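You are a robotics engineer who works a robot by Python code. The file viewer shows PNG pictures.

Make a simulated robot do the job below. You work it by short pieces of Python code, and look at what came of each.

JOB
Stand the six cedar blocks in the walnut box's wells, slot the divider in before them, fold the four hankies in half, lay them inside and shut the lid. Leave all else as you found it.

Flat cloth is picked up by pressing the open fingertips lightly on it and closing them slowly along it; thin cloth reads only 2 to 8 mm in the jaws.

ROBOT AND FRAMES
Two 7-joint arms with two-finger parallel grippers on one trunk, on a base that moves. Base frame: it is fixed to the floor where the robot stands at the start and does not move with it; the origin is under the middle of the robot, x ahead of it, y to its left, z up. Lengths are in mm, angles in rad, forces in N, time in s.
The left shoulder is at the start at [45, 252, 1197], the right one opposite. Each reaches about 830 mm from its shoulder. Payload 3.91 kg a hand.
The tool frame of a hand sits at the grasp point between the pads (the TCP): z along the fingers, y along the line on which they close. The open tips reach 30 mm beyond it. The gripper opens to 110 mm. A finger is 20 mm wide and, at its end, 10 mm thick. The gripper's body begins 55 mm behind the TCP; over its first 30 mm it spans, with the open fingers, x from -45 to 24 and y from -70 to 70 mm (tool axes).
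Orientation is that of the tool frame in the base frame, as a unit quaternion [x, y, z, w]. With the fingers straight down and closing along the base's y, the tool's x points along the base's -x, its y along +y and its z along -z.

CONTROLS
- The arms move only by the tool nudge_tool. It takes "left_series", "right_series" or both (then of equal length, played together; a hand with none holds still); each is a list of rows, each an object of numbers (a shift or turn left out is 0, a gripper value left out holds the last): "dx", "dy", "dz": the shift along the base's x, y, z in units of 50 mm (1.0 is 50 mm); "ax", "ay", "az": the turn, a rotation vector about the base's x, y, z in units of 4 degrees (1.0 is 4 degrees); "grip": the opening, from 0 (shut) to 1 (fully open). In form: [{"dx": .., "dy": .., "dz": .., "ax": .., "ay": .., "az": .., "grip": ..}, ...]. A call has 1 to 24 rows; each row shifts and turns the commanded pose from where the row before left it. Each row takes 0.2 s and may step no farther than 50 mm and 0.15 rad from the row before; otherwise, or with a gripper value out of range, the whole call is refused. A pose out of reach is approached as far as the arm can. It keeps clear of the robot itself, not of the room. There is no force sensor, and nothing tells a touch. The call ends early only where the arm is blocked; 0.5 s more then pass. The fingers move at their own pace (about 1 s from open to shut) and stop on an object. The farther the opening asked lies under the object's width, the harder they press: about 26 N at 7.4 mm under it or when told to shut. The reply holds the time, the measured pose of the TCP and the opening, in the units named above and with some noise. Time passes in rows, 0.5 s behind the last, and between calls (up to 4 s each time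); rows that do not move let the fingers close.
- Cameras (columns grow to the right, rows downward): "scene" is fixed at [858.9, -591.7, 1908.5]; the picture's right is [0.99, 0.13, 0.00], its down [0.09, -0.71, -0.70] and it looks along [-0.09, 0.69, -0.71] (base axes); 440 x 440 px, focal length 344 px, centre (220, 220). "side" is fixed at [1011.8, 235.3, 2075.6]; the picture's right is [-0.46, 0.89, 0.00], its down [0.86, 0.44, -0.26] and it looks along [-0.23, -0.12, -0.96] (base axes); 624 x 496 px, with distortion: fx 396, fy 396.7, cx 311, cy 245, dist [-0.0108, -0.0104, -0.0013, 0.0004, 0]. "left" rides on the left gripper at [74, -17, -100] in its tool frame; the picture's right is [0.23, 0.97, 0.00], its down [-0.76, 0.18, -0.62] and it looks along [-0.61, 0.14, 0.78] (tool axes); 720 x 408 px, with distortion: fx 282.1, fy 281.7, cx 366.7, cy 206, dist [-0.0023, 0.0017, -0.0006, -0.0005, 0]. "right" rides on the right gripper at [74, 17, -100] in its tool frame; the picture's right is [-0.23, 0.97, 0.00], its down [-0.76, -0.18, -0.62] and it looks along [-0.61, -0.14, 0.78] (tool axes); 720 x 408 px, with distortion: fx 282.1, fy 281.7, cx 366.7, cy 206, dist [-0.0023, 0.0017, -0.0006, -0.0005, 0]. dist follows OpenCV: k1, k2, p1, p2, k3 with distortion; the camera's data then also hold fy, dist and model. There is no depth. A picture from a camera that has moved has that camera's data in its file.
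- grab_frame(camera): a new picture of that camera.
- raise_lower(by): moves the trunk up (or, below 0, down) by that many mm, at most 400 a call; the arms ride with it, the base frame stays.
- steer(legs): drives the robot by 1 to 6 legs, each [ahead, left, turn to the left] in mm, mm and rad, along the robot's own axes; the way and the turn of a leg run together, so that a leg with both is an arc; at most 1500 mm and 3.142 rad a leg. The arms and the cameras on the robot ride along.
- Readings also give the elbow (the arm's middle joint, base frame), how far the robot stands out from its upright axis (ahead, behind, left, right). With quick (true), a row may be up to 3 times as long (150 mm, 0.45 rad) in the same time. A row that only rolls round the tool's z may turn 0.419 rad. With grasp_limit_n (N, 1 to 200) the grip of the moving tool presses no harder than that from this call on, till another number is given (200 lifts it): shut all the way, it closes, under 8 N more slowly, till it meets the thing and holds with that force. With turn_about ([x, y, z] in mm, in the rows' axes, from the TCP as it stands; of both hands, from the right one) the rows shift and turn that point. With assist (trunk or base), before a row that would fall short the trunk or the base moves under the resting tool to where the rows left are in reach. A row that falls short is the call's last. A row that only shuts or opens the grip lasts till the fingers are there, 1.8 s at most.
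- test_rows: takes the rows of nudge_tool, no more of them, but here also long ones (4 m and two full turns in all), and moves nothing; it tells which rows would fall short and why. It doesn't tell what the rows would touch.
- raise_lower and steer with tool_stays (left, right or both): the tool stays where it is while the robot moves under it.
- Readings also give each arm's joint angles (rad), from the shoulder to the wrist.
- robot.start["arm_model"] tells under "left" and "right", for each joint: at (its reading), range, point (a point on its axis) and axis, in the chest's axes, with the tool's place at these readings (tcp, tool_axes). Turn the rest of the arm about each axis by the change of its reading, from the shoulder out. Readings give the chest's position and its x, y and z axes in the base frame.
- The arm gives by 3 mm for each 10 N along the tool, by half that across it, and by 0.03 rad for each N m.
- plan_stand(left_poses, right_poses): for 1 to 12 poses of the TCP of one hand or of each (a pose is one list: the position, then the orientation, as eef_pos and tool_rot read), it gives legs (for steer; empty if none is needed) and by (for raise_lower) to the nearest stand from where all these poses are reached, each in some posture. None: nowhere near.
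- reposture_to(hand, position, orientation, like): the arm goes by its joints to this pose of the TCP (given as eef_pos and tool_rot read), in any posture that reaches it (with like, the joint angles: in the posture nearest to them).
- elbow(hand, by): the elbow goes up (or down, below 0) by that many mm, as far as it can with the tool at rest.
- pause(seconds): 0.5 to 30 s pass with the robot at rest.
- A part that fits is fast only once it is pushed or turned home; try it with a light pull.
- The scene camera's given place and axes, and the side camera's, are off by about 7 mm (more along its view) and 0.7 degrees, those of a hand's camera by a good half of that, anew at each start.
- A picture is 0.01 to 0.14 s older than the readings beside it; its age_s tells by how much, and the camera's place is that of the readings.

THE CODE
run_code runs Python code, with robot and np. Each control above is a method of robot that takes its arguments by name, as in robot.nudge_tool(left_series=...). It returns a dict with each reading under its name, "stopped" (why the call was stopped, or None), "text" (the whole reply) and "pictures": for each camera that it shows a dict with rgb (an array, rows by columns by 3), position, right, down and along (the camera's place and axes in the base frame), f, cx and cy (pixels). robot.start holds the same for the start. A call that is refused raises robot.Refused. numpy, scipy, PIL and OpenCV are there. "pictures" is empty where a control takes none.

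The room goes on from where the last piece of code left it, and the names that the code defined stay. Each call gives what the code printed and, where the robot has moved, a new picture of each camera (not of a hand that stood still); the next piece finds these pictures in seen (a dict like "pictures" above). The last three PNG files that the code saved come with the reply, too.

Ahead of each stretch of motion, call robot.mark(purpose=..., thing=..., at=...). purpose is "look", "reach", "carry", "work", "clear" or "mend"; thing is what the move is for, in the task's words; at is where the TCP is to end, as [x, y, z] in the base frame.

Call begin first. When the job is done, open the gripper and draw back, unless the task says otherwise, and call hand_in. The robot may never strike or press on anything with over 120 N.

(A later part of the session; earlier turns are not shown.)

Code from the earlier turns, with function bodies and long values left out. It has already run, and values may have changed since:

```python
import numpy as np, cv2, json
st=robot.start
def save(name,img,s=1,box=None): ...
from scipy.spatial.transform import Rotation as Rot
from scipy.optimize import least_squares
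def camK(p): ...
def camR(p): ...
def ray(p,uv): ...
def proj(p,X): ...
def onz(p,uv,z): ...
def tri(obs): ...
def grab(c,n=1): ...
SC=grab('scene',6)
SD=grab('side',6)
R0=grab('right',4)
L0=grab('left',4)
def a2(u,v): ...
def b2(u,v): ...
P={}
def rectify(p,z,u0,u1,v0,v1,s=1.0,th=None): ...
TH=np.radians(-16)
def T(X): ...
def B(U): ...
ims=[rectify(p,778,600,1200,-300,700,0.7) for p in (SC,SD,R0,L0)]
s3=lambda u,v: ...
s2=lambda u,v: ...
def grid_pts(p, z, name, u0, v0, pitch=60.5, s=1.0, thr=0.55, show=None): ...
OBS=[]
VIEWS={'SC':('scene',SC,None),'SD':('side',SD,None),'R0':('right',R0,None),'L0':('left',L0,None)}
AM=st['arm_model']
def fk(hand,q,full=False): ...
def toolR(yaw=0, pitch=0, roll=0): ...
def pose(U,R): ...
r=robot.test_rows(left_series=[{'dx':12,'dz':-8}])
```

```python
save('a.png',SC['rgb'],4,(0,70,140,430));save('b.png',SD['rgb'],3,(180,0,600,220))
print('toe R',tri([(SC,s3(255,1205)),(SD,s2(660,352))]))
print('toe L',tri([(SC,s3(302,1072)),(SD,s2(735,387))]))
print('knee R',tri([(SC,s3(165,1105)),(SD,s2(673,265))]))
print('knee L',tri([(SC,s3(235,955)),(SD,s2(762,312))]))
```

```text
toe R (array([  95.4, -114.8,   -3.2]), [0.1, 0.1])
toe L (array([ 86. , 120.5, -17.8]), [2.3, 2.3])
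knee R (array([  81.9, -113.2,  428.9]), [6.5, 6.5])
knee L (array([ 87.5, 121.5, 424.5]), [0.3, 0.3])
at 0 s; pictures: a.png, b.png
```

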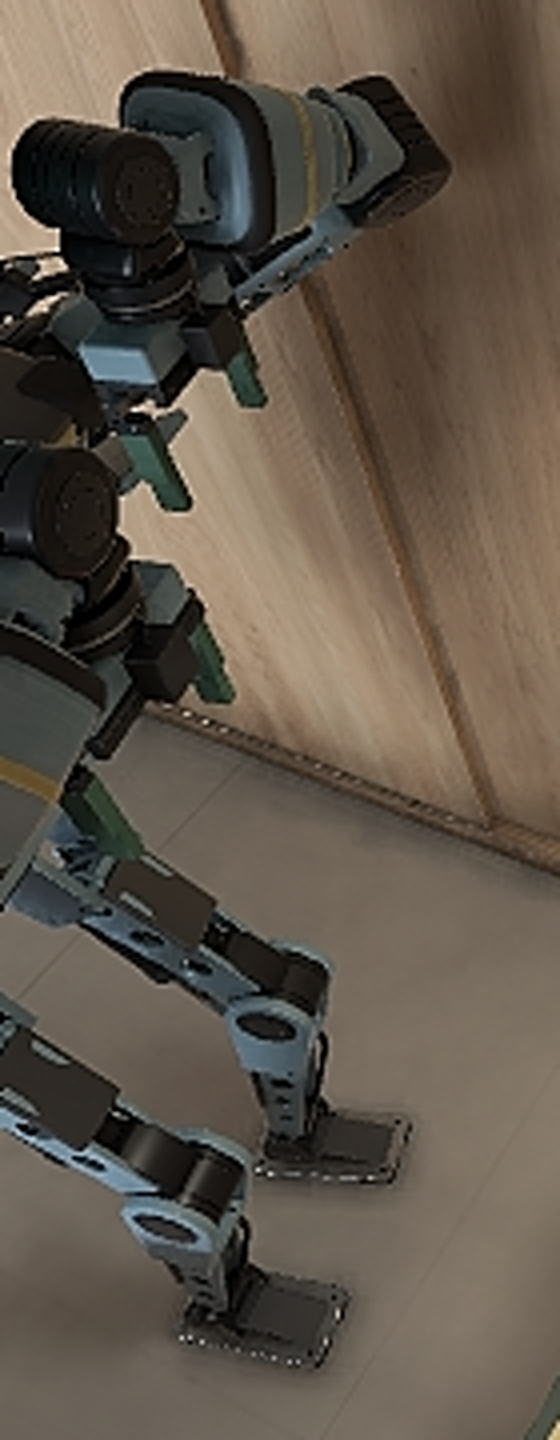

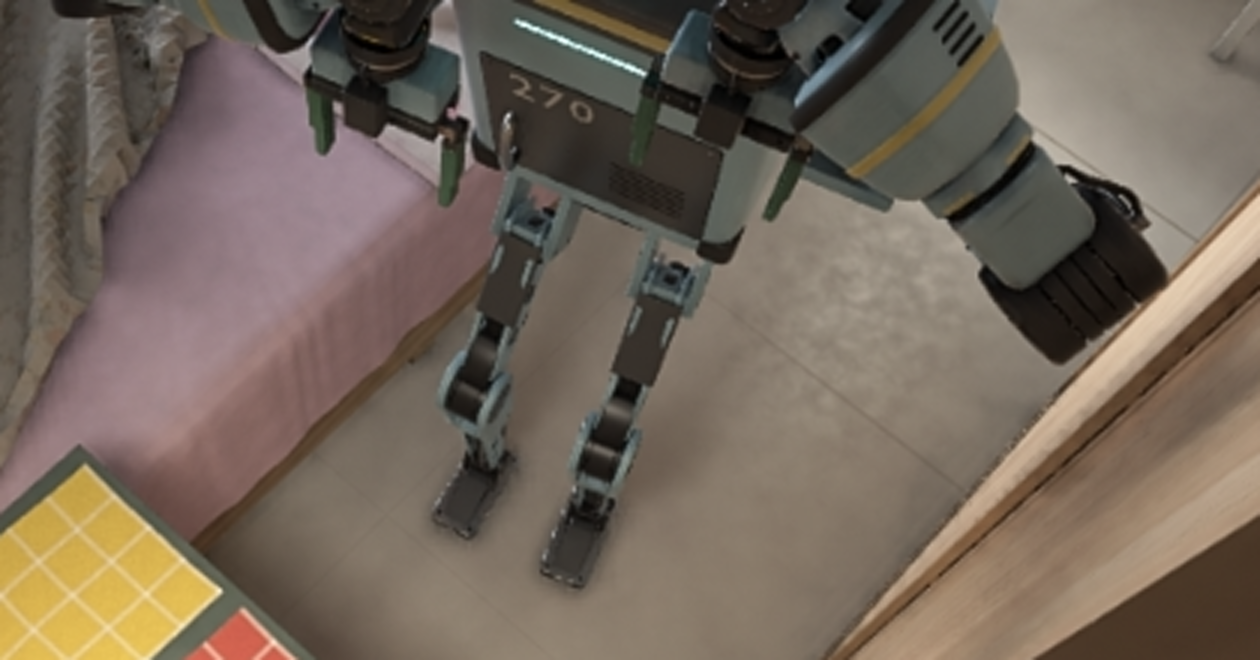

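```python
def tool_of(r,h): return np.array(r[h+'_eef_pos'],float),Rot.from_quat(r[h+'_tool_rot']).as_matrix()
def nomcam(h):
    p=dict(st['pictures'][h]);t,R=tool_of(st,h)
    q=dict(p);q['position']=R.T@(p['position']-t)
    for k in('right','down','along'): q[k]=R.T@p[k]
    return q
NC={h:nomcam(h) for h in('left','right')}
for h in NC: print(h,NC[h]['position'],np.round(camR(NC[h])*1000))
def onax(p,uv,ax,val):
    o,v=ray(p,uv);return o+v*(val-o[ax])/v[ax]
p=NC['right']
for nm,uv in dict(pl1=(170,738),pl2=(1403,597),pl3=(1237,437),pl4=(295,575),teal1=(185,740),teal2=(1370,617),car=(1337,478),car2=(1272,420)).items():
    print(nm,'z=-55',onax(p,s2(*uv),2,-55),'x=24',onax(p,s2(*uv),0,24),'x=12',onax(p,s2(*uv),0,12))
for nm,uv in dict(tipR_near=(966,237),tipR_far=(964,308),tipL_near=(523,331),tipL_far=(552,386),tipRo=(1003,229),tipLo=(497,331),step=(1052,277),step2=(1090,278)).items():
    print(nm,'z=30',onax(p,s2(*uv),2,30),'x=10',onax(p,s2(*uv),0,10))
save('a.png',R0['rgb'],4,(430,90,720,330));save('b.png',R0['rgb'],4,(60,140,320,400));save('c.png',SC['rgb'],8,(0,130,80,300))
```

```text
left [  71.8  -16.7 -101.3] [[ 228.  974.    2.]
 [-762.  179. -622.]
 [-606.  140.  783.]]
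right [  72.8   16.6 -101. ] [[-229.  974.    1.]
 [-763. -179. -621.]
 [-605. -143.  784.]]
pl1 z=-55 [ -16.  -115.8  -55. ] x=24 [ 24.  -56.2 -75.7] x=12 [ 12.  -74.1 -69.5]
pl2 z=-55 [-16.6  92.3 -55. ] x=24 [ 24.   57.9 -75.9] x=12 [ 12.   68.1 -69.7]
pl3 z=-55 [ 21.6  60.3 -55. ] x=24 [ 24.   58.2 -57.2] x=12 [ 12.   68.5 -46.4]
pl4 z=-55 [ 23.5 -56.  -55. ] x=24 [ 24.  -55.2 -55.5] x=12 [ 12.  -72.9 -44.3]
teal1 z=-55 [ -17.4 -113.7  -55. ] x=24 [ 24.  -53.9 -76.1] x=12 [ 12.  -71.3 -70. ]
teal2 z=-55 [-21.3  90.1 -55. ] x=24 [ 24.   54.7 -77.1] x=12 [ 12.   64.1 -71.3]
car z=-55 [ 12.1  73.4 -55. ] x=24 [ 24.   62.3 -64. ] x=12 [ 12.   73.5 -54.9]
car2 z=-55 [ 23.3  63.2 -55. ] x=24 [ 24.   62.5 -55.6] x=12 [ 12.   73.8 -44.4]
tipR_near z=30 [11.  58.6 30. ] x=10 [10.  59.3 32.1]
tipR_far z=30 [-8.3 58.5 30. ] x=10 [10.  49.1  0.5]
tipL_near z=30 [ 11.4 -55.5  30. ] x=10 [ 10.  -57.2  33.1]
tipL_far z=30 [ -7.  -55.7  30. ] x=10 [ 10.  -40.3   2.1]
tipRo z=30 [11.  67.1 30. ] x=10 [10.  67.9 32.1]
tipLo z=30 [ 13.  -62.3  30. ] x=10 [ 10.  -66.2  36.6]
step z=30 [-4.4 79.7 30. ] x=10 [10.  67.9  5.5]
step2 z=30 [-6.9 89.  30. ] x=10 [10.  73.6  2.2]
at 0 s; pictures: a.png, b.png, c.png
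```

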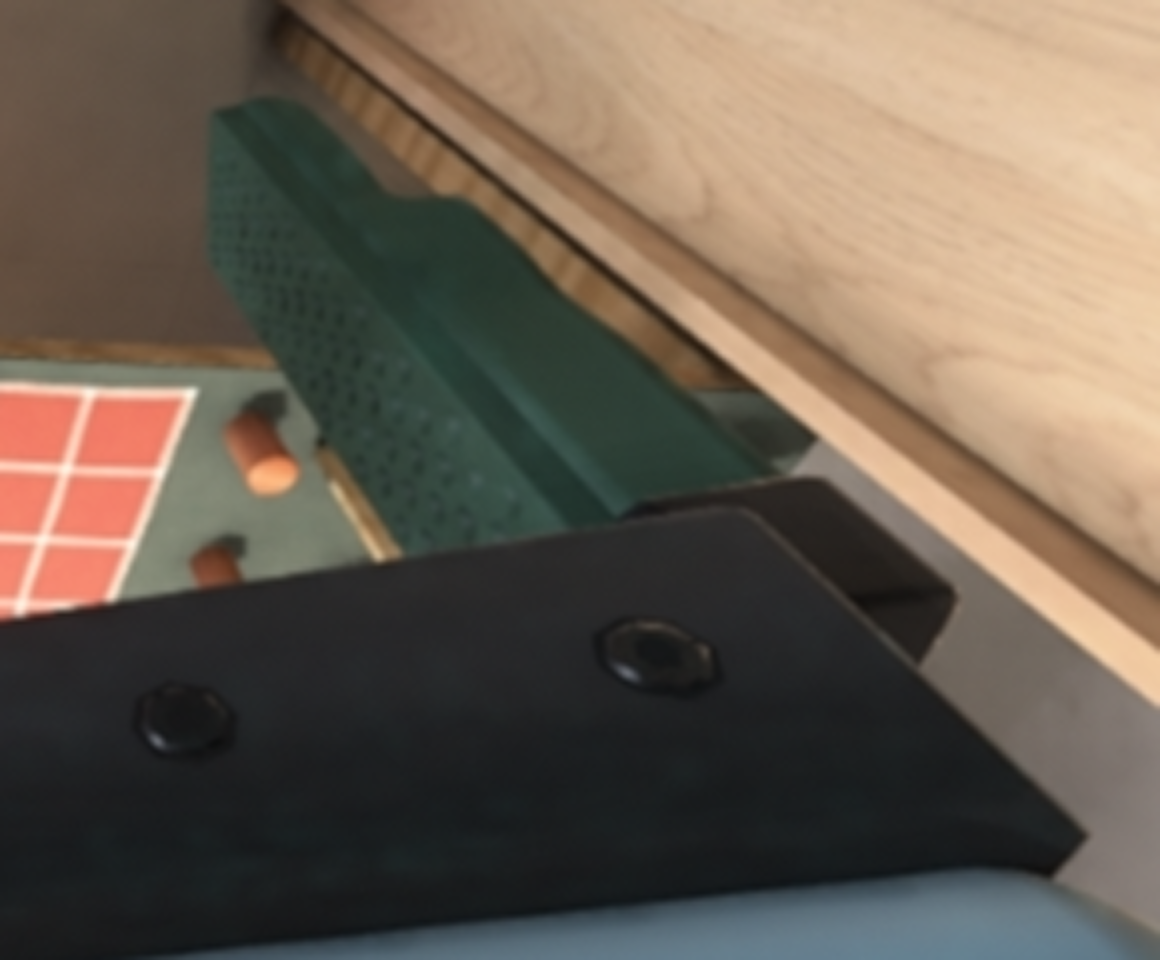

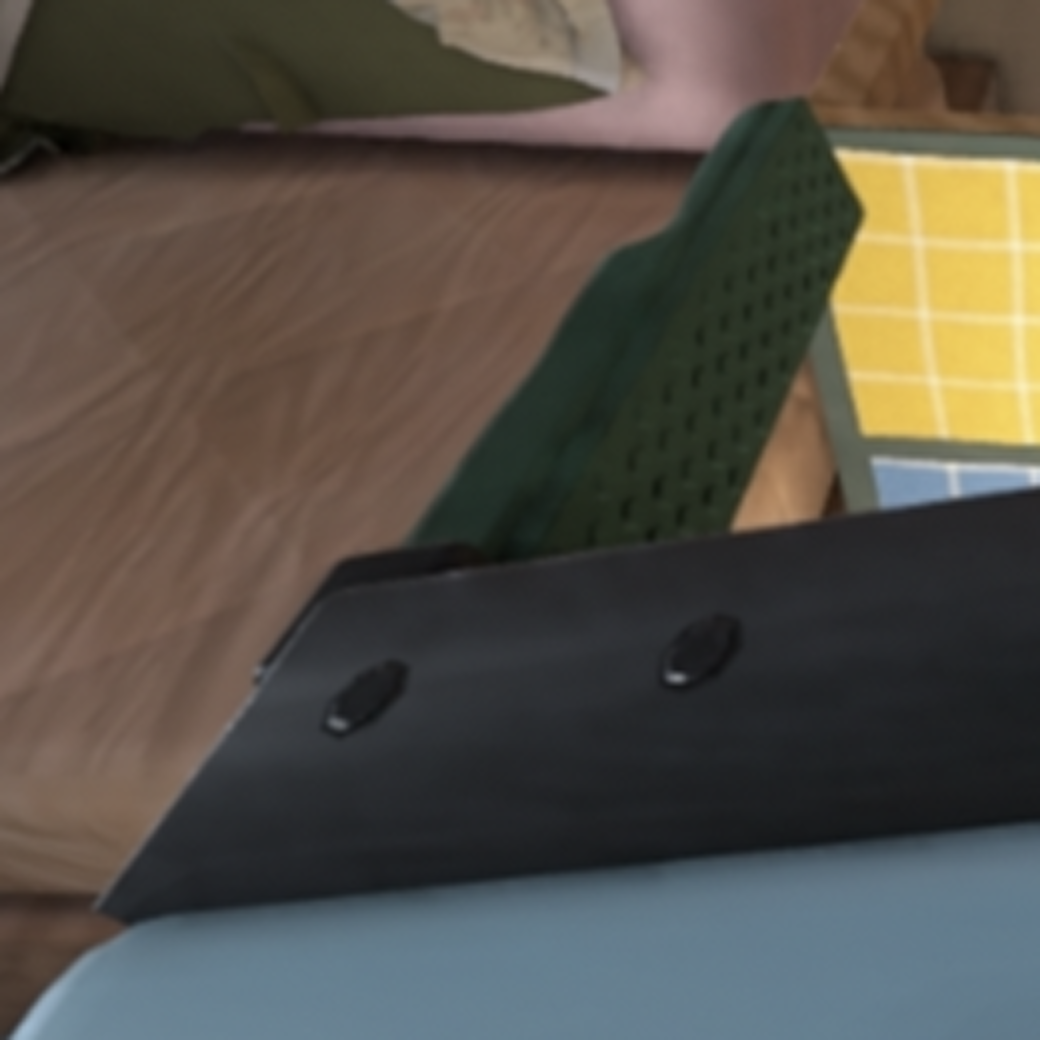

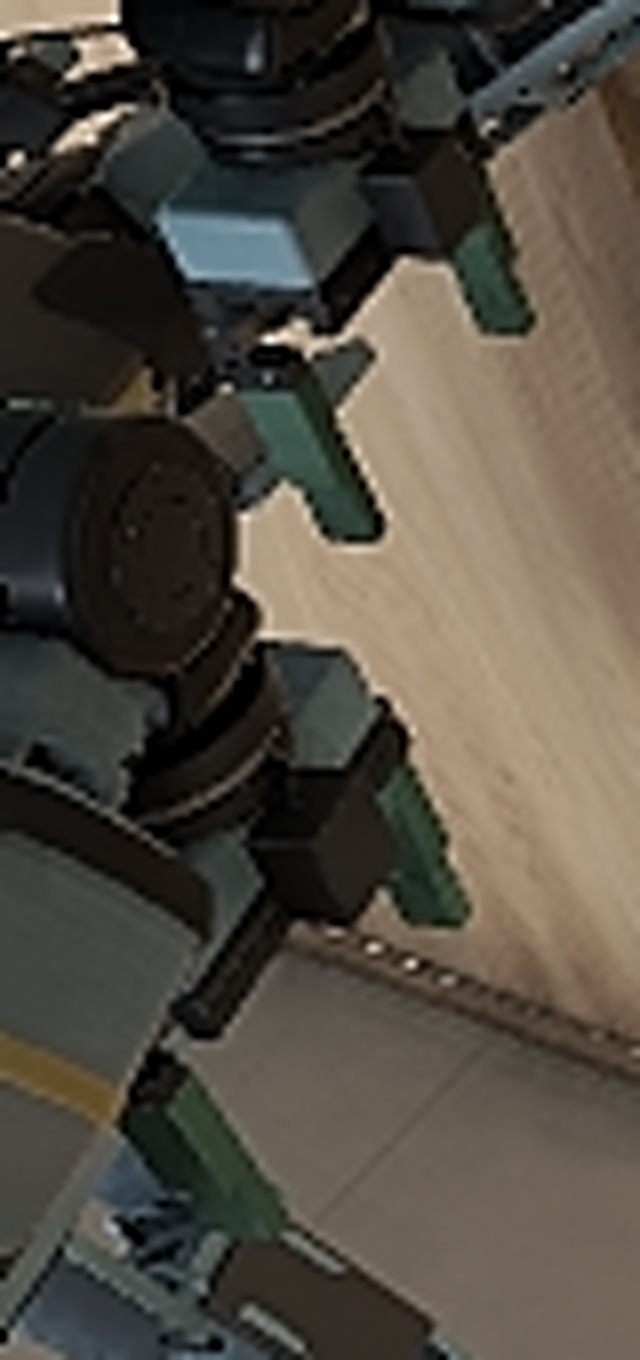

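```python
np.set_printoptions(precision=2,suppress=True,linewidth=160)
for i in range(5):
    r=robot.grab_frame(camera='right');p=r['pictures']['right']
    print(r.get('right_eef_pos'),r.get('right_tool_rot'),p['position'],p['along']*1000,r.get('robot x, y, heading'),r.get('chest position'),r.get('time_s'))
print(r['text'])
print([m for m in dir(robot) if not m.startswith('_')])
import inspect
try: print(inspect.signature(robot.nudge_tool))
except Exception as e: print(e)
```

```text
None None [ 274.1  -98.6 1332.4] [ 606.1 -142.2 -782.6] None None None
None None [ 274.1  -98.6 1332.4] [ 606.1 -142.2 -782.6] None None None
None None [ 274.1  -98.6 1332.4] [ 606.1 -142.2 -782.6] None None None
None None [ 274.1  -98.6 1332.4] [ 606.1 -142.2 -782.6] None None None
None None [ 274.1  -98.6 1332.4] [ 606.1 -142.2 -782.6] None None None
taken
['Refused', 'start']
(**given)
at 0 s; pictures: none, as the robot has not moved
```

```python
LIM=np.array(AM['left']['range'])
def chestT(u0,v0,hd,dz=0,bow=20,dx=27.6):
    # chest pose in the table frame
    Rz=Rot.from_euler('z',hd,degrees=True).as_matrix()
    return np.array([u0,v0,0])+Rz@np.array([dx,0,1203.7+dz]), Rz@Rot.from_euler('y',bow,degrees=True).as_matrix()
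RTB=Rot.from_euler('z',TH).as_matrix()
def toolT(yaw=0,pitch=0,roll=0): return RTB.T@toolR(yaw,pitch,roll)
def swivel(hand,pts,Rc):
    S,E,W=pts[1],pts[3],pts[5];n=(W-S)/np.linalg.norm(W-S)
    dn=Rc.T@np.array([0,0,-1.]);dn=dn-n*(dn@n);dn/=np.linalg.norm(dn)
    o=np.cross(n,dn)*(1 if hand=='left' else -1)
    e=E-S;return np.degrees(np.arctan2(e@o,e@dn))
def ik(hand,ch,U,R,sw,q0=None):
    pc,Rc=ch; t=Rc.T@(np.array(U,float)-pc);Rt=Rc.T@R
    def f(q):
        p,Rq,pts,_=fk(hand,q,True)
        return np.r_[(p-t)/100,Rot.from_matrix(Rq@Rt.T).as_rotvec()*2,(swivel(hand,pts,Rc)-sw)/300]
    q0=np.array([.9,.3,-.3,1.5,-.1,1.2,0.]) if q0 is None else np.clip(q0,LIM[:,0]+1e-3,LIM[:,1]-1e-3)
    s=least_squares(f,q0,bounds=(LIM[:,0],LIM[:,1]),xtol=1e-5,ftol=1e-6,max_nfev=60)
    return s.x,np.linalg.norm(s.fun[:6])*100,s.fun[6]*300+sw
def boxd(p,lo,hi):
    p=np.atleast_2d(p);return np.linalg.norm(np.maximum(np.maximum(np.array(lo)-p,p-np.array(hi)),0),axis=1)
OBST={'ward':([-2000,610,0],[642,1300,2200]),'handle':([560,572,1005],[582,612,1165]),'div':([696,348,778],[706,626,901]),'box':([893,320,778],[1131,621,911]),'table':([646,-270,740],[1190,662,779]),'wall':([1192,-2000,0],[1500,2000,2500]),'lamp':([920,0,1630],[995,402,1690])}
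def armpts(hand,ch,q):
    pc,Rc=ch;p,Rq,pts,_=fk(hand,q,True)
    S,E,W=pts[1],pts[3],pts[5]
    sp=[(S,75)]+[(S+(E-S)*a,55) for a in(.3,.5,.7)]+[(E,74)]+[(E+(W-E)*a,r) for a,r in((.25,62),(.45,80),(.6,80),(.72,72),(1,52))]
    c=np.array([a for a,b in sp]);return c,c@Rc.T+pc,np.array([b for a,b in sp])
def clear(hand,ch,q,skip=()):
    cc,c,r=armpts(hand,ch,q)
    o={k:float((boxd(c,*v)-r).min()) for k,v in OBST.items() if k not in skip}
    o['torso']=float((boxd(cc,[-150,-155,-300],[125,155,90])-r)[2:].min())
    return o
def report(hand,ch,U,R,sws=(10,25,40,55),skip=(),q0=None):
    for sw in sws:
        q,e,s=ik(hand,ch,U,R,sw,q0);o=clear(hand,ch,q,skip)
        print('   sw %3.0f err %4.1f'%(s,e),q,{k:int(v) for k,v in o.items() if v<60})
ch=chestT(440,140,0)
for nm,U,R in (('b1',[688,307,842],toolT(0,15)),('b4',[777,473,842],toolT(0,15)),('b6',[785,564,842],toolT(0,15)),('b6hi',[785,564,990],toolT(0,15)),('w1',[1099,361,905],toolT(0,15)),('w6',[1099,580,905],toolT(0,15))):
    print(nm);report('left',ch,U,R)
```

```text
b1
   sw  10 err 10.1 [ 0.12  0.31 -0.58  2.51 -0.03 -1.97  0.63] {'ward': 58, 'torso': 10}
   sw  25 err 10.1 [ 0.28  0.5  -0.74  2.51  0.13 -1.96  0.91] {'ward': 2, 'handle': 55, 'div': 51, 'torso': 32}
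   sw  40 err 10.1 [ 0.5   0.66 -0.97  2.51  0.28 -1.9   1.18] {'ward': -39, 'handle': 6, 'div': 40, 'torso': 49}
   sw  55 err 10.1 [ 0.78  0.76 -1.26  2.51  0.41 -1.82  1.43] {'ward': -65, 'handle': -27, 'div': 34, 'torso': 55}
b4
   sw  10 err  0.0 [ 0.2   0.11  0.24  2.34  0.21 -1.95 -0.1 ] {'handle': 48, 'div': 15}
   sw  25 err  0.0 [ 0.15  0.34  0.13  2.34  0.38 -1.88  0.15] {'ward': 28, 'handle': 18, 'div': 23}
   sw  40 err  0.0 [ 0.14  0.57  0.02  2.34  0.52 -1.77  0.38] {'ward': -36, 'handle': -21, 'div': 31}
   sw  55 err  0.0 [ 0.15  0.8  -0.11  2.34  0.63 -1.63  0.59] {'ward': -74, 'handle': -60, 'div': 42}
b6
   sw  10 err  0.0 [ 0.29  0.14  0.52  2.19  0.3  -1.96 -0.35] {'ward': 9, 'handle': 7, 'div': 4}
   sw  25 err  0.0 [ 0.19  0.34  0.41  2.19  0.48 -1.86 -0.12] {'ward': -14, 'handle': -16, 'div': 17}
   sw  40 err  0.0 [ 0.1   0.55  0.31  2.19  0.64 -1.74  0.09] {'ward': -39, 'handle': -42, 'div': 31}
   sw  55 err  0.0 [ 0.03  0.77  0.22  2.19  0.76 -1.58  0.28] {'ward': -74, 'handle': -67, 'div': 43}
b6hi
   sw  76 err  3.5 [ 2.97  1.86 -2.56  2.35  1.27 -1.55  0.6 ] {'ward': -80, 'handle': -43}
   sw  76 err  2.7 [ 2.97  1.86 -2.56  2.35  1.27 -1.55  0.6 ] {'ward': -80, 'handle': -43}
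   sw  77 err  2.0 [ 2.97  1.85 -2.56  2.35  1.27 -1.54  0.6 ] {'ward': -80, 'handle': -42}
   sw  77 err  1.4 [ 2.97  1.85 -2.57  2.35  1.27 -1.54  0.61] {'ward': -80, 'handle': -42}
w1
   sw  10 err  0.0 [ 1.2   0.05 -0.19  1.12  0.14 -1.7   0.15] {'div': 37, 'box': 49}
   sw  25 err  0.0 [ 1.24  0.17 -0.42  1.12  0.38 -1.66  0.29] {'div': 49, 'box': 55}
   sw  40 err  0.0 [ 1.31  0.29 -0.66  1.12  0.6  -1.59  0.41] {}
   sw  55 err  0.0 [ 1.41  0.38 -0.92  1.12  0.82 -1.5   0.52] {}
w6
   sw  10 err  0.0 [ 1.28  0.33  0.03  0.89  0.24 -1.59 -0.23] {}
   sw  25 err  0.0 [ 1.29  0.44 -0.21  0.89  0.48 -1.55 -0.12] {}
   sw  40 err  0.0 [ 1.33  0.54 -0.47  0.89  0.7  -1.49 -0.03] {'ward': 42, 'handle': 50}
   sw  55 err  0.0 [ 1.41  0.63 -0.75  0.89  0.93 -1.4   0.05] {'ward': 32, 'handle': 40}
at 0 s; pictures: none, as the robot has not moved
```

```python
import math
_a=np.array([30,0,-332.8]);_b=np.array([-30,0,-307.2]);MIR=np.diag([1.,-1,1]);TZ=np.diag([-1.,1,-1])
def Ry(t):c,s=math.cos(t),math.sin(t);return np.array([[c,0,s],[0,1,0],[-s,0,c]])
def Rx(t):c,s=math.cos(t),math.sin(t);return np.array([[1,0,0],[0,c,-s],[0,s,c]])
def Rz(t):c,s=math.cos(t),math.sin(t);return np.array([[c,-s,0],[s,c,0],[0,0,1]])
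def cr(a,b):return np.array([a[1]*b[2]-a[2]*b[1],a[2]*b[0]-a[0]*b[2],a[0]*b[1]-a[1]*b[0]])
def nz(a):return a/math.sqrt(a@a)
La,Lb=np.linalg.norm(_a),np.linalg.norm(_b);off=math.atan(30/332.8)+math.atan(30/307.2)
def aik(hand,ch,U,R,sw,br=-1):
    pc,Rc=ch;t=Rc.T@(np.array(U,float)-pc);Rt=Rc.T@R;dn=-Rc[2]
    if hand=='right':t=MIR@t;Rt=MIR@Rt@MIR;dn=MIR@dn
    S=np.array([20,252.,0]);W=t-190*Rt[:,2];w=W-S;d=math.sqrt(w@w)
    c=(d*d-La*La-Lb*Lb)/(2*La*Lb)
    if abs(c)>1:return None
    q4=math.acos(c)+off
    w0=_a+Ry(-q4)@_b;n0=nz(w0);e0=nz(_a-n0*(_a@n0))
    n=w/d;dn=nz(dn-n*(dn@n));o=cr(n,dn);s=math.radians(sw);e=dn*math.cos(s)+o*math.sin(s)
    M=np.array([n,e,cr(n,e)]).T@np.array([n0,e0,cr(n0,e0)])
    q2=math.asin(-M[1,2]);q1=-math.atan2(M[0,2],M[2,2]);q3=math.atan2(M[1,0],M[1,1])
    N=(M@Ry(-q4)).T@Rt@TZ
    b=math.acos(max(-1,min(1,N[2,2])));q5=math.atan2(N[1,2],N[0,2]);q7=math.atan2(N[2,1],-N[2,0]);q6=-b
    if br>0:
        q6=b;q5=q5-math.copysign(math.pi,q5);q7=q7-math.copysign(math.pi,q7)
    E=S+M@_a
    sp=np.array([S,S+(E-S)*.3,S+(E-S)*.5,S+(E-S)*.7,E]+[E+(W-E)*a for a in(.25,.45,.6,.72,1)])
    if hand=='right':sp=sp@MIR
    return np.array([q1,q2,q3,q4,q5,q6,q7]),sp,d
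RAD=np.array([80,55,55,55,74,62,80,80,72,52.])
def margins(hand,ch,U,R,sw,skip=(),br=-1):
    r=aik(hand,ch,U,R,sw,br)
    if r is None:return None,{'reach':-99}
    q,cc,d=r;c=cc@ch[1].T+ch[0]
    o={k:float((boxd(c,*v)-RAD).min()) for k,v in OBST.items() if k not in skip}
    o['torso']=float((boxd(cc,[-150,-155,-300],[125,155,90])-RAD)[2:].min())+20
    lm=np.minimum(q-LIM[:,0],LIM[:,1]-q);o['j%d'%(lm.argmin()+1)]=float(lm.min()*250)
    o['reach']=(640-d)*1.5
    return q,o
q,o=margins('left',ch,[777,473,842],toolT(0,15),25);print(q,o)
q,sp,d=aik('right',ch,[900,0,842],toolT(20,15),45);p,Rq=fk('right',q);print(q,ch[1]@p+ch[0],np.round(ch[1]@Rq-toolT(20,15),3))
SW=np.arange(0,95,10)
def best(hand,ch,U,Rs,skip=()):
    bb=(-999,)
    for i,R in enumerate(Rs):
        for sw in SW:
            q,o=margins(hand,ch,U,R,sw,skip);m=min(o.values())
            if m>bb[0]:bb=(m,i,sw,min(o,key=o.get))
    return bb
blocks={'b1':[688,307],'b2':[796,318],'b3':[811,410],'b4':[777,473],'b5':[853,505],'b6':[785,564]}
import time;t0=time.time()
res=[]
for hand in('left','right'):
  for u0 in (380,420,460,500,540):
    for v0 in (0,60,120,180,240):
        for hd in (-15,0,15,30,45):
            ch=chestT(u0,v0,hd)
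            if (ch[0]+ch[1]@[20,252,0])[1]>500: continue
            ms={}
            for k,U,Rs in [('w1',[1099,361,905],[toolT(y,15) for y in(0,20)]),('w6',[1099,580,905],[toolT(y,15) for y in(0,20)])]:
                ms[k]=best(hand,ch,U,Rs)
            if min(m[0] for m in ms.values())<0: continue
            for k in('b1','b2','b4','b6'):
                ms[k]=best(hand,ch,blocks[k]+[842],[toolT(y,15) for y in(-40,0,40,80)])
            ms['hi']=best(hand,ch,[850,480,985],[toolT(y,15) for y in(0,40)])
            res.append((min(m[0] for k,m in ms.items() if k!='b1'),hand,u0,v0,hd,ms))
res.sort(key=lambda x:-x[0])
for r in res[:14]:print(int(r[0]),r[1:5],{k:(int(m[0]),m[1],int(m[2]),m[3]) for k,m in r[5].items()})
print(time.time()-t0)
```

```text
[ 0.15  0.34  0.13  2.34  0.38 -1.88  0.15] {'ward': 28.98493465438264, 'handle': 18.43386218117358, 'div': 22.992597493120357, 'box': 148.99544358721116, 'table': 102.24687592600083, 'wall': 412.17561856947896, 'lamp': 532.8824518765792, 'torso': 119.50753267280868, 'j6': 32.98223017388746, 'reach': 499.60766637253187}
[ 0.89  0.48 -0.81  1.92  0.6  -1.68  0.56] [900.04   0.06 842.03] [[ 0. -0.  0.]
 [-0. -0. -0.]
 [-0.  0. -0.]]
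44 ('right', 540, 240, 45) {'w1': (62, 1, 60, 'j6'), 'w6': (80, 0, 60, 'wall'), 'b1': (16, 0, 70, 'torso'), 'b2': (44, 0, 90, 'j4'), 'b4': (74, 1, 90, 'div'), 'b6': (73, 2, 90, 'torso'), 'hi': (70, 1, 90, 'wall')}
32 ('right', 540, 180, 45) {'w1': (65, 1, 60, 'wall'), 'w6': (32, 1, 0, 'reach'), 'b1': (56, 0, 80, 'torso'), 'b2': (61, 1, 80, 'j6'), 'b4': (76, 2, 90, 'div'), 'b6': (68, 3, 90, 'torso'), 'hi': (92, 1, 90, 'wall')}
30 ('right', 460, 240, 45) {'w1': (90, 0, 70, 'wall'), 'w6': (38, 1, 0, 'reach'), 'b1': (37, 0, 80, 'j4'), 'b2': (30, 1, 70, 'j4'), 'b4': (76, 2, 90, 'div'), 'b6': (78, 2, 90, 'ward'), 'hi': (113, 1, 90, 'j4')}
23 ('right', 500, 240, 45) {'w1': (76, 0, 70, 'wall'), 'w6': (74, 1, 50, 'reach'), 'b1': (41, 0, 80, 'j4'), 'b2': (23, 1, 70, 'j4'), 'b4': (75, 2, 90, 'box'), 'b6': (78, 2, 90, 'ward'), 'hi': (97, 1, 90, 'wall')}
10 ('right', 540, 240, 30) {'w1': (80, 1, 60, 'j6'), 'w6': (10, 1, 20, 'reach'), 'b1': (14, 0, 70, 'torso'), 'b2': (60, 1, 80, 'j4'), 'b4': (71, 3, 90, 'box'), 'b6': (51, 3, 80, 'torso'), 'hi': (80, 1, 90, 'torso')}
1 ('right', 500, 180, 45) {'w1': (79, 1, 60, 'wall'), 'w6': (1, 1, 0, 'reach'), 'b1': (78, 0, 90, 'div'), 'b2': (67, 1, 90, 'j4'), 'b4': (76, 2, 90, 'div'), 'b6': (75, 3, 90, 'box'), 'hi': (112, 1, 90, 'torso')}
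0 ('right', 420, 240, 45) {'w1': (90, 0, 70, 'wall'), 'w6': (0, 1, 0, 'reach'), 'b1': (37, 0, 90, 'j4'), 'b2': (42, 1, 70, 'j4'), 'b4': (76, 2, 90, 'div'), 'b6': (79, 3, 90, 'box'), 'hi': (125, 1, 90, 'j6')}
0 ('left', 500, 0, -15) {'w1': (90, 0, 80, 'wall'), 'w6': (78, 1, 60, 'ward'), 'b1': (-41, 0, 50, 'j4'), 'b2': (0, 0, 20, 'j4'), 'b4': (46, 1, 60, 'handle'), 'b6': (24, 2, 50, 'handle'), 'hi': (6, 0, 50, 'handle')}
-2 ('left', 460, 0, 0) {'w1': (90, 0, 70, 'wall'), 'w6': (2, 1, 0, 'reach'), 'b1': (-10, 3, 60, 'j4'), 'b2': (25, 1, 50, 'div'), 'b4': (38, 2, 50, 'div'), 'b6': (13, 2, 30, 'div'), 'hi': (-2, 0, 40, 'j6')}
-3 ('left', 460, 0, -15) {'w1': (90, 0, 80, 'wall'), 'w6': (66, 1, 30, 'reach'), 'b1': (-32, 0, 20, 'j4'), 'b2': (21, 0, 50, 'j4'), 'b4': (47, 2, 60, 'div'), 'b6': (22, 3, 50, 'handle'), 'hi': (-3, 0, 50, 'handle')}
-3 ('left', 420, 0, -15) {'w1': (90, 0, 70, 'wall'), 'w6': (17, 1, 0, 'reach'), 'b1': (-17, 0, 10, 'j4'), 'b2': (36, 0, 60, 'div'), 'b4': (38, 2, 50, 'div'), 'b6': (21, 2, 40, 'handle'), 'hi': (-3, 0, 40, 'j6')}
-6 ('left', 540, 0, 15) {'w1': (90, 0, 70, 'wall'), 'w6': (22, 1, 0, 'reach'), 'b1': (-18, 3, 0, 'j4'), 'b2': (25, 1, 50, 'div'), 'b4': (38, 2, 50, 'div'), 'b6': (12, 2, 40, 'handle'), 'hi': (-6, 0, 40, 'j6')}
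-10 ('left', 500, 0, 0) {'w1': (90, 0, 70, 'wall'), 'w6': (53, 1, 0, 'reach'), 'b1': (-31, 0, 10, 'j4'), 'b2': (28, 0, 60, 'handle'), 'b4': (38, 2, 50, 'div'), 'b6': (18, 2, 40, 'handle'), 'hi': (-10, 0, 40, 'j6')}
-16 ('left', 540, 0, 0) {'w1': (90, 0, 80, 'wall'), 'w6': (77, 0, 50, 'box'), 'b1': (-44, 0, 10, 'j4'), 'b2': (4, 0, 30, 'j4'), 'b4': (41, 1, 50, 'div'), 'b6': (19, 2, 40, 'div'), 'hi': (-16, 0, 40, 'j6')}
1.9012773036956787
at 0 s; pictures: none, as the robot has not moved
```

```python
def swrange(hand,ch,U,R,skip=(),br=-1,thr=10):
    ok=[];bm=(-999,'')
    for sw in np.arange(-10,115,5):
        q,o=margins(hand,ch,U,R,sw,skip,br);m=min(o.values())
        if m>thr:ok.append(int(sw))
        if m>bm[0]:bm=(int(m),min(o,key=o.get))
    return ((ok[0],ok[-1]) if ok else None),bm
sk=('div',)
for u0,v0,hd in [(540,60,25),(560,100,20),(580,100,15),(560,140,15),(520,140,25),(580,60,25),(600,120,10),(540,100,30),(580,140,0),(560,180,0)]:
    ch=chestT(u0,v0,hd);print((u0,v0,hd))
    for nm,u,z in(('hi',1000,1070),('lo',1020,860),('lo2',950,860)):
        print('   ',nm,'L',swrange('left',ch,[u,563,z],toolT(-90,0),sk),'R',swrange('right',ch,[u,378,z],toolT(90,0),sk))
```

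```text
(540, 60, 25)
    hi L ((55, 65), (16, 'ward')) R ((45, 110), (25, 'torso'))
    lo L ((-10, 110), (31, 'reach')) R (None, (0, 'reach'))
    lo2 L ((-10, 40), (34, 'handle')) R ((30, 110), (33, 'torso'))
(560, 100, 20)
    hi L (None, (1, 'j6')) R ((55, 110), (31, 'torso'))
    lo L ((-10, 110), (34, 'ward')) R ((30, 110), (31, 'torso'))
    lo2 L (None, (5, 'ward')) R ((25, 110), (38, 'torso'))
(580, 100, 15)
    hi L (None, (7, 'j6')) R ((65, 90), (12, 'torso'))
    lo L ((25, 110), (24, 'ward')) R (None, (3, 'j2'))
    lo2 L (None, (-6, 'j6')) R ((50, 100), (19, 'j2'))
(560, 140, 15)
    hi L (None, (-7, 'j6')) R ((60, 110), (34, 'torso'))
    lo L ((25, 35), (20, 'j6')) R ((25, 110), (36, 'torso'))
    lo2 L (None, (-14, 'j6')) R ((25, 110), (42, 'torso'))
(520, 140, 25)
    hi L (None, (0, 'ward')) R ((60, 110), (72, 'torso'))
    lo L ((-10, 110), (46, 'reach')) R ((0, 110), (72, 'torso'))
    lo2 L ((15, 20), (16, 'ward')) R ((10, 110), (76, 'torso'))
(580, 60, 25)
    hi L (None, (5, 'ward')) R ((55, 110), (29, 'torso'))
    lo L ((-10, 110), (47, 'box')) R ((35, 110), (30, 'torso'))
    lo2 L ((25, 40), (23, 'ward')) R ((30, 110), (35, 'torso'))
(600, 120, 10)
    hi L (None, (2, 'ward')) R (None, (6, 'torso'))
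    lo L ((40, 110), (24, 'ward')) R (None, (-2, 'j2'))
    lo2 L (None, (-17, 'ward')) R ((70, 75), (10, 'j2'))
(540, 100, 30)
    hi L ((55, 55), (12, 'ward')) R ((60, 110), (73, 'torso'))
    lo L ((-10, 110), (22, 'reach')) R ((0, 110), (74, 'torso'))
    lo2 L ((-10, 30), (28, 'handle')) R ((5, 110), (75, 'torso'))
(580, 140, 0)
    hi L ((70, 70), (13, 'ward')) R (None, (-40, 'j2'))
    lo L ((40, 110), (35, 'ward')) R (None, (-99, 'reach'))
    lo2 L (None, (-3, 'ward')) R (None, (-30, 'j2'))
(560, 180, 0)
    hi L (None, (-2, 'j6')) R (None, (-3, 'j2'))
    lo L ((40, 110), (12, 'ward')) R (None, (-26, 'j2'))
    lo2 L (None, (-14, 'ward')) R (None, (5, 'j2'))
at 0 s; pictures: none, as the robot has not moved
```

```python
SW=np.arange(20,105,10)
res=[]
for hand,V0,HD in(('left',(-160,-120,-80,-40,0),(-45,-30,-15,0,15,30)),('right',(160,190,220,250),(30,37,45,55))):
  for u0 in (420,460,500,540,580):
    for v0 in V0:
        for hd in HD:
            ch=chestT(u0,v0,hd)
            ms={}
            for k,U,Rs in [('w1',[1099,361,905],[toolT(y,15) for y in(0,15)]),('w6',[1099,580,905],[toolT(y,15) for y in(0,15)])]:
                ms[k]=best(hand,ch,U,Rs)
            if min(m[0] for m in ms.values())<10: continue
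            for k in('b1','b2','b4','b6'):
                ms[k]=best(hand,ch,blocks[k]+[842],[toolT(y,15) for y in(-40,0,40,80)])
            ms['hi']=best(hand,ch,[850,480,985],[toolT(y,15) for y in(0,40)])
            res.append((min(m[0] for k,m in ms.items() if k!='b1'),hand,u0,v0,hd,ms))
res.sort(key=lambda x:-x[0])
for h in('left','right'):
  for r in [r for r in res if r[1]==h][:10]:print(int(r[0]),r[1:5],{k:(int(m[0]),m[1],int(m[2]),m[3]) for k,m in r[5].items()})
```

```text
56 ('left', 580, -120, -30) {'w1': (90, 0, 80, 'wall'), 'w6': (76, 1, 50, 'reach'), 'b1': (8, 0, 100, 'torso'), 'b2': (56, 0, 80, 'torso'), 'b4': (67, 1, 80, 'div'), 'b6': (65, 2, 80, 'div'), 'hi': (67, 1, 70, 'j1')}
47 ('left', 460, -40, -45) {'w1': (90, 0, 80, 'wall'), 'w6': (47, 1, 20, 'reach'), 'b1': (-5, 0, 100, 'torso'), 'b2': (47, 0, 80, 'j4'), 'b4': (65, 1, 80, 'torso'), 'b6': (64, 3, 80, 'div'), 'hi': (69, 0, 60, 'j6')}
43 ('left', 540, -120, -30) {'w1': (90, 0, 80, 'wall'), 'w6': (43, 1, 20, 'reach'), 'b1': (15, 0, 100, 'j1'), 'b2': (63, 0, 80, 'j4'), 'b4': (68, 1, 80, 'div'), 'b6': (64, 2, 80, 'handle'), 'hi': (70, 0, 60, 'j6')}
42 ('left', 500, -80, -30) {'w1': (90, 0, 80, 'wall'), 'w6': (54, 1, 20, 'reach'), 'b1': (22, 0, 90, 'j4'), 'b2': (42, 0, 60, 'j4'), 'b4': (70, 1, 80, 'div'), 'b6': (59, 3, 80, 'handle'), 'hi': (75, 1, 70, 'j1')}
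39 ('left', 580, -120, -15) {'w1': (90, 0, 80, 'wall'), 'w6': (72, 1, 40, 'reach'), 'b1': (27, 0, 80, 'j4'), 'b2': (39, 0, 60, 'j4'), 'b4': (69, 1, 80, 'div'), 'b6': (63, 3, 80, 'div'), 'hi': (86, 1, 70, 'j1')}
37 ('left', 500, -40, -45) {'w1': (86, 1, 80, 'j1'), 'w6': (84, 1, 60, 'reach'), 'b1': (-28, 2, 20, 'torso'), 'b2': (37, 0, 90, 'torso'), 'b4': (61, 0, 80, 'torso'), 'b6': (62, 3, 80, 'div'), 'hi': (67, 1, 70, 'j1')}
35 ('left', 500, -80, -45) {'w1': (84, 0, 70, 'box'), 'w6': (35, 1, 20, 'reach'), 'b1': (-18, 0, 100, 'j2'), 'b2': (46, 0, 90, 'torso'), 'b4': (66, 0, 80, 'div'), 'b6': (66, 2, 80, 'div'), 'hi': (70, 0, 60, 'j6')}
35 ('left', 500, -80, -15) {'w1': (90, 0, 80, 'wall'), 'w6': (35, 1, 20, 'reach'), 'b1': (0, 0, 40, 'j4'), 'b2': (39, 0, 60, 'j4'), 'b4': (68, 2, 80, 'div'), 'b6': (38, 3, 70, 'handle'), 'hi': (53, 1, 70, 'handle')}
34 ('left', 540, -120, -15) {'w1': (90, 0, 80, 'wall'), 'w6': (34, 1, 20, 'reach'), 'b1': (24, 0, 60, 'j4'), 'b2': (49, 0, 70, 'j4'), 'b4': (70, 1, 80, 'div'), 'b6': (57, 3, 80, 'handle'), 'hi': (85, 1, 70, 'handle')}
34 ('left', 420, 0, -45) {'w1': (90, 0, 80, 'wall'), 'w6': (51, 1, 20, 'reach'), 'b1': (2, 0, 100, 'j4'), 'b2': (34, 0, 60, 'j4'), 'b4': (68, 2, 80, 'div'), 'b6': (46, 3, 70, 'handle'), 'hi': (64, 1, 70, 'handle')}
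59 ('right', 540, 220, 45) {'w1': (59, 1, 70, 'wall'), 'w6': (79, 1, 50, 'reach'), 'b1': (30, 0, 70, 'torso'), 'b2': (59, 0, 100, 'j4'), 'b4': (83, 3, 100, 'box'), 'b6': (75, 3, 100, 'torso'), 'hi': (95, 0, 100, 'torso')}
53 ('right', 500, 190, 55) {'w1': (67, 0, 70, 'wall'), 'w6': (76, 1, 50, 'reach'), 'b1': (54, 0, 80, 'j4'), 'b2': (53, 0, 100, 'j4'), 'b4': (83, 3, 100, 'box'), 'b6': (84, 3, 100, 'box'), 'hi': (104, 0, 100, 'wall')}
53 ('right', 540, 160, 55) {'w1': (53, 1, 60, 'j6'), 'w6': (68, 1, 40, 'reach'), 'b1': (74, 0, 90, 'torso'), 'b2': (76, 0, 100, 'j7'), 'b4': (83, 3, 100, 'box'), 'b6': (83, 3, 100, 'box'), 'hi': (94, 0, 100, 'wall')}
52 ('right', 580, 250, 37) {'w1': (52, 1, 60, 'j6'), 'w6': (75, 1, 50, 'torso'), 'b1': (-19, 0, 60, 'torso'), 'b2': (58, 0, 90, 'j4'), 'b4': (70, 3, 100, 'torso'), 'b6': (58, 3, 90, 'torso'), 'hi': (69, 1, 100, 'wall')}
52 ('right', 580, 220, 37) {'w1': (55, 1, 60, 'j6'), 'w6': (56, 1, 50, 'reach'), 'b1': (-2, 0, 60, 'torso'), 'b2': (69, 0, 100, 'j7'), 'b4': (67, 3, 90, 'box'), 'b6': (52, 3, 80, 'torso'), 'hi': (77, 1, 90, 'wall')}
51 ('right', 540, 190, 55) {'w1': (51, 1, 60, 'j6'), 'w6': (75, 0, 60, 'wall'), 'b1': (51, 0, 80, 'torso'), 'b2': (53, 0, 90, 'j4'), 'b4': (82, 3, 100, 'box'), 'b6': (83, 3, 100, 'box'), 'hi': (82, 0, 100, 'wall')}
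50 ('right', 540, 250, 37) {'w1': (68, 0, 70, 'wall'), 'w6': (64, 1, 40, 'reach'), 'b1': (10, 0, 70, 'torso'), 'b2': (50, 0, 100, 'j7'), 'b4': (83, 3, 100, 'box'), 'b6': (69, 3, 90, 'torso'), 'hi': (94, 1, 100, 'wall')}
46 ('right', 580, 220, 45) {'w1': (46, 1, 60, 'j6'), 'w6': (71, 1, 50, 'box'), 'b1': (3, 0, 70, 'torso'), 'b2': (61, 0, 90, 'j4'), 'b4': (80, 3, 100, 'torso'), 'b6': (68, 3, 90, 'box'), 'hi': (76, 0, 100, 'wall')}
44 ('right', 580, 250, 30) {'w1': (61, 1, 60, 'j6'), 'w6': (50, 1, 60, 'reach'), 'b1': (-23, 0, 60, 'torso'), 'b2': (55, 0, 100, 'j7'), 'b4': (65, 3, 90, 'torso'), 'b6': (44, 3, 80, 'torso'), 'hi': (72, 1, 90, 'torso')}
44 ('right', 580, 190, 45) {'w1': (44, 1, 60, 'wall'), 'w6': (69, 1, 40, 'reach'), 'b1': (23, 0, 70, 'torso'), 'b2': (82, 0, 100, 'box'), 'b4': (74, 3, 100, 'torso'), 'b6': (60, 3, 90, 'torso'), 'hi': (73, 0, 100, 'torso')}
at 0 s; pictures: none, as the robot has not moved
```

```python
LOG=[]
MOUNT={'left':np.array([74,-17,-100.]),'right':np.array([74,17,-100.])}
CAMR={h:camR(NC[h]) for h in NC}
LAST={'r':st}
def base_T(r=None):
    r=r or LAST['r'];x,y,h=r['robot x, y, heading'];t=T([x,y,0]);return t[0],t[1],np.degrees(h-TH)
def chest_T(r=None):
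    r=r or LAST['r'];A=np.array(r['chest axes']).T;u,s,vt=np.linalg.svd(A)
    return T(r['chest position']),RTB.T@(u@vt)
def meas(h,r=None):
    r=r or LAST['r'];t,R=tool_of(r,h);return T(t),RTB.T@R
def ypr(R):
    M=R@TZ;e=Rot.from_matrix(M).as_euler('ZYX',degrees=True);return np.array([e[0],-e[1],e[2]])
def show(r,hands=('left','right')):
    LAST['r']=r;LOG.append({k:v for k,v in r.items() if k not in('pictures','text')})
    ch=chest_T(r)
    print('t',r['time_s'],'stopped',r['stopped'],'base',np.round(base_T(r),1),'chest',ch[0].round(1),'bow %.1f'%np.degrees(np.arcsin(-ch[1][2,0])),'out',r['stands out'])
    for h in hands:
        q=np.array(r[h+'_joint angles']);U,R=meas(h,r);pts=fk(h,q,True)[2]
        print(' ',h,U.round(1),'ypr',ypr(R).round(1),'open',r[h+'_opening'],'q',q.round(2),'sw %.0f'%swivel(h,pts,ch[1]),'elbow',T(r[h+'_elbow']).round(0),{k:int(v) for k,v in clear(h,ch,q,SKIP).items() if v<50})
SKIP=()
def arc_to(u,v,hd):
    u0,v0,h0=base_T();th=np.radians(hd-h0)
    d=Rz(-np.radians(h0))[:2,:2]@np.array([u-u0,v-v0])
    if abs(th)>1e-3: d=Rz(-th/2)[:2,:2]@d*(th/2)/np.sin(th/2)
    return [float(d[0]),float(d[1]),float(th)]
leg=arc_to(525,-90,-24);print(leg)
robot.mark(purpose='reach',thing='cedar blocks',at=[float(x) for x in B([823,-68,1269])])
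r=robot.steer(legs=[leg]);show(r);print(r['text'])
```

```text
[538.2225794122877, -55.35254188088206, -0.7021317007977319]
t 7.0 stopped stopped in leg 1: the robot was blocked (the scanner: something stands in the base's way); the commanded pose is now the measured one base [428.  -53.9 -18.5] chest [ 449.6  -61.6 1204.1] bow 20.0 out [415.0, 280.0, 497.0, 469.0]
  left [ 718.8   -1.3 1268.5] ypr [-18.4  -0.    0. ] open 109.8 q [ 2.37  0.62 -1.09  2.15 -0.81  1.92 -1.37] sw 87 elbow [ 842.  255. 1335.] {}
  right [ 717.2 -271.7 1231.3] ypr [-18.4  -0.1  -0. ] open 110.3 q [ 2.22  0.53 -1.17  1.99 -1.08  1.94 -1.54] sw 83 elbow [ 609. -534. 1298.] {}
time_s: 7.0
left_eef_pos: [690.6, -199.4, 1268.5]
left_tool_rot: [0.296, 0.955, 0.0, 0.0]
left_opening: 109.8
left_joint angles: [2.367, 0.616, -1.086, 2.15, -0.812, 1.92, -1.37]
left_elbow: [880.1, 13.3, 1335.1]
right_eef_pos: [614.5, -458.9, 1231.3]
right_tool_rot: [0.296, 0.955, 0.0, -0.001]
right_opening: 110.3
right_joint angles: [2.218, 0.532, -1.171, 1.986, -1.082, 1.941, -1.539]
right_elbow: [438.4, -681.5, 1298.5]
trunk travel left (down, up): [-454.0, 60.0]
robot x, y, heading: [396.6, -169.8, -0.602]
stands out: [415.0, 280.0, 497.0, 469.0]
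chest position: [415.2, -183.1, 1204.1]
chest axes: [[0.7754, -0.531, -0.3418], [0.5651, 0.8251, 0.0], [0.282, -0.1931, 0.9398]]
stopped in leg 1: the robot was blocked (the scanner: something stands in the base's way); the commanded pose is now the measured one
at 7 s; pictures: scene, right, left, side
```

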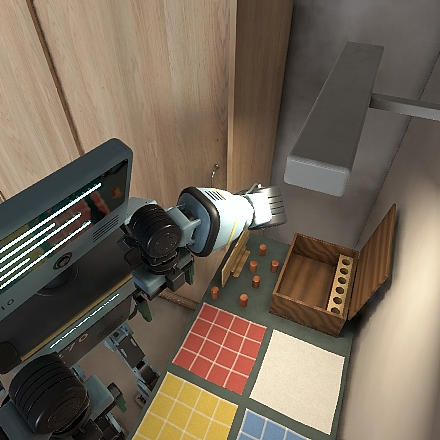

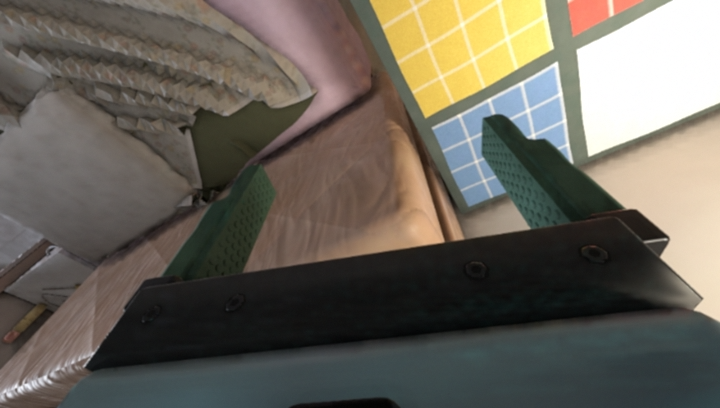

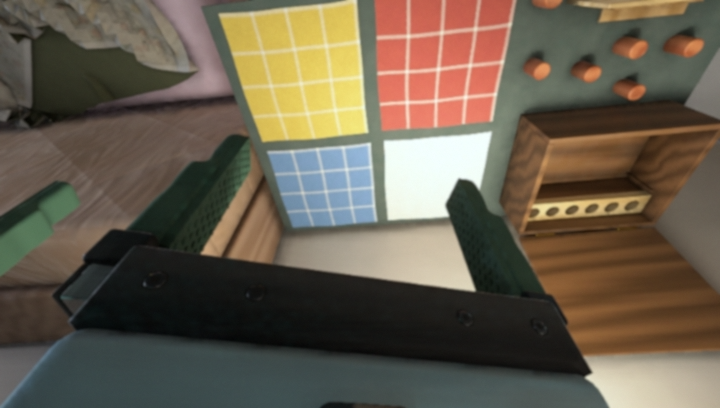

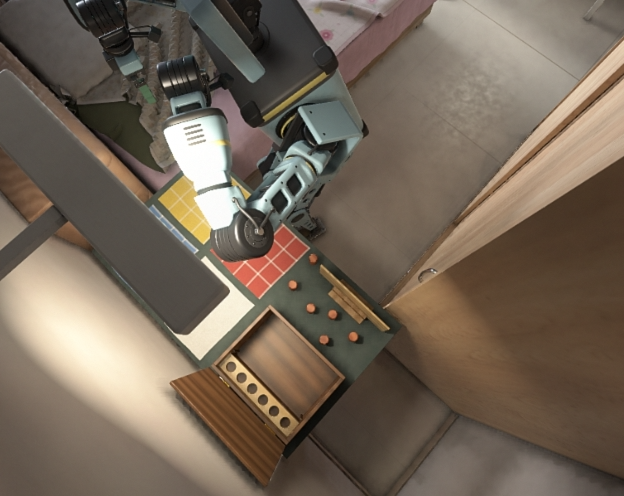

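```python
def apply_legs(legs):
    u,v,h=base_T();h=np.radians(h);p=np.array([u,v])
    for a,l,t in legs:
        d=np.array([a,l],float)
        if abs(t)>1e-4:d=Rz(t/2)[:2,:2]@d*np.sin(t/2)/(t/2)
        p=p+Rz(h)[:2,:2]@d;h+=t
    return p.round(0),round(np.degrees(h),1)
for U in ([1099,580,905],[1100,200,850],[1200,200,850],[1300,200,850],[1400,200,850],[1500,200,850],[1700,200,850]):
    r=robot.plan_stand(left_poses=[pose(U,toolR(0,15))])
    print(U,r.get('legs'),r.get('by'),apply_legs(r['legs']) if r.get('legs') is not None else None)
L1=grab('left',4);R1=grab('right',4);SC1=grab('scene',4);SD1=grab('side',4)
save('a.png',L1['rgb'],4,(470,0,720,260));save('b.png',SD1['rgb'],3,(130,0,420,300));save('c.png',SC1['rgb'],3,(0,130,300,440))
```

```text
[1099, 580, 905] [[75.0, 150.0, 0.0]] 0.0 (array([547.,  65.]), np.float64(-18.5))
[1100, 200, 850] [] -100.0 (array([428., -54.]), np.float64(-18.5))
[1200, 200, 850] [[75.0, 150.0, 0.0]] -100.0 (array([547.,  65.]), np.float64(-18.5))
[1300, 200, 850] [[75.0, 150.0, 0.0], [0.0, 0.0, -0.524]] 0.0 (array([547.,  65.]), np.float64(-48.5))
[1400, 200, 850] None None None
[1500, 200, 850] None None None
[1700, 200, 850] None None None
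at 7 s; pictures: scene, side, a.png, b.png, c.png
```

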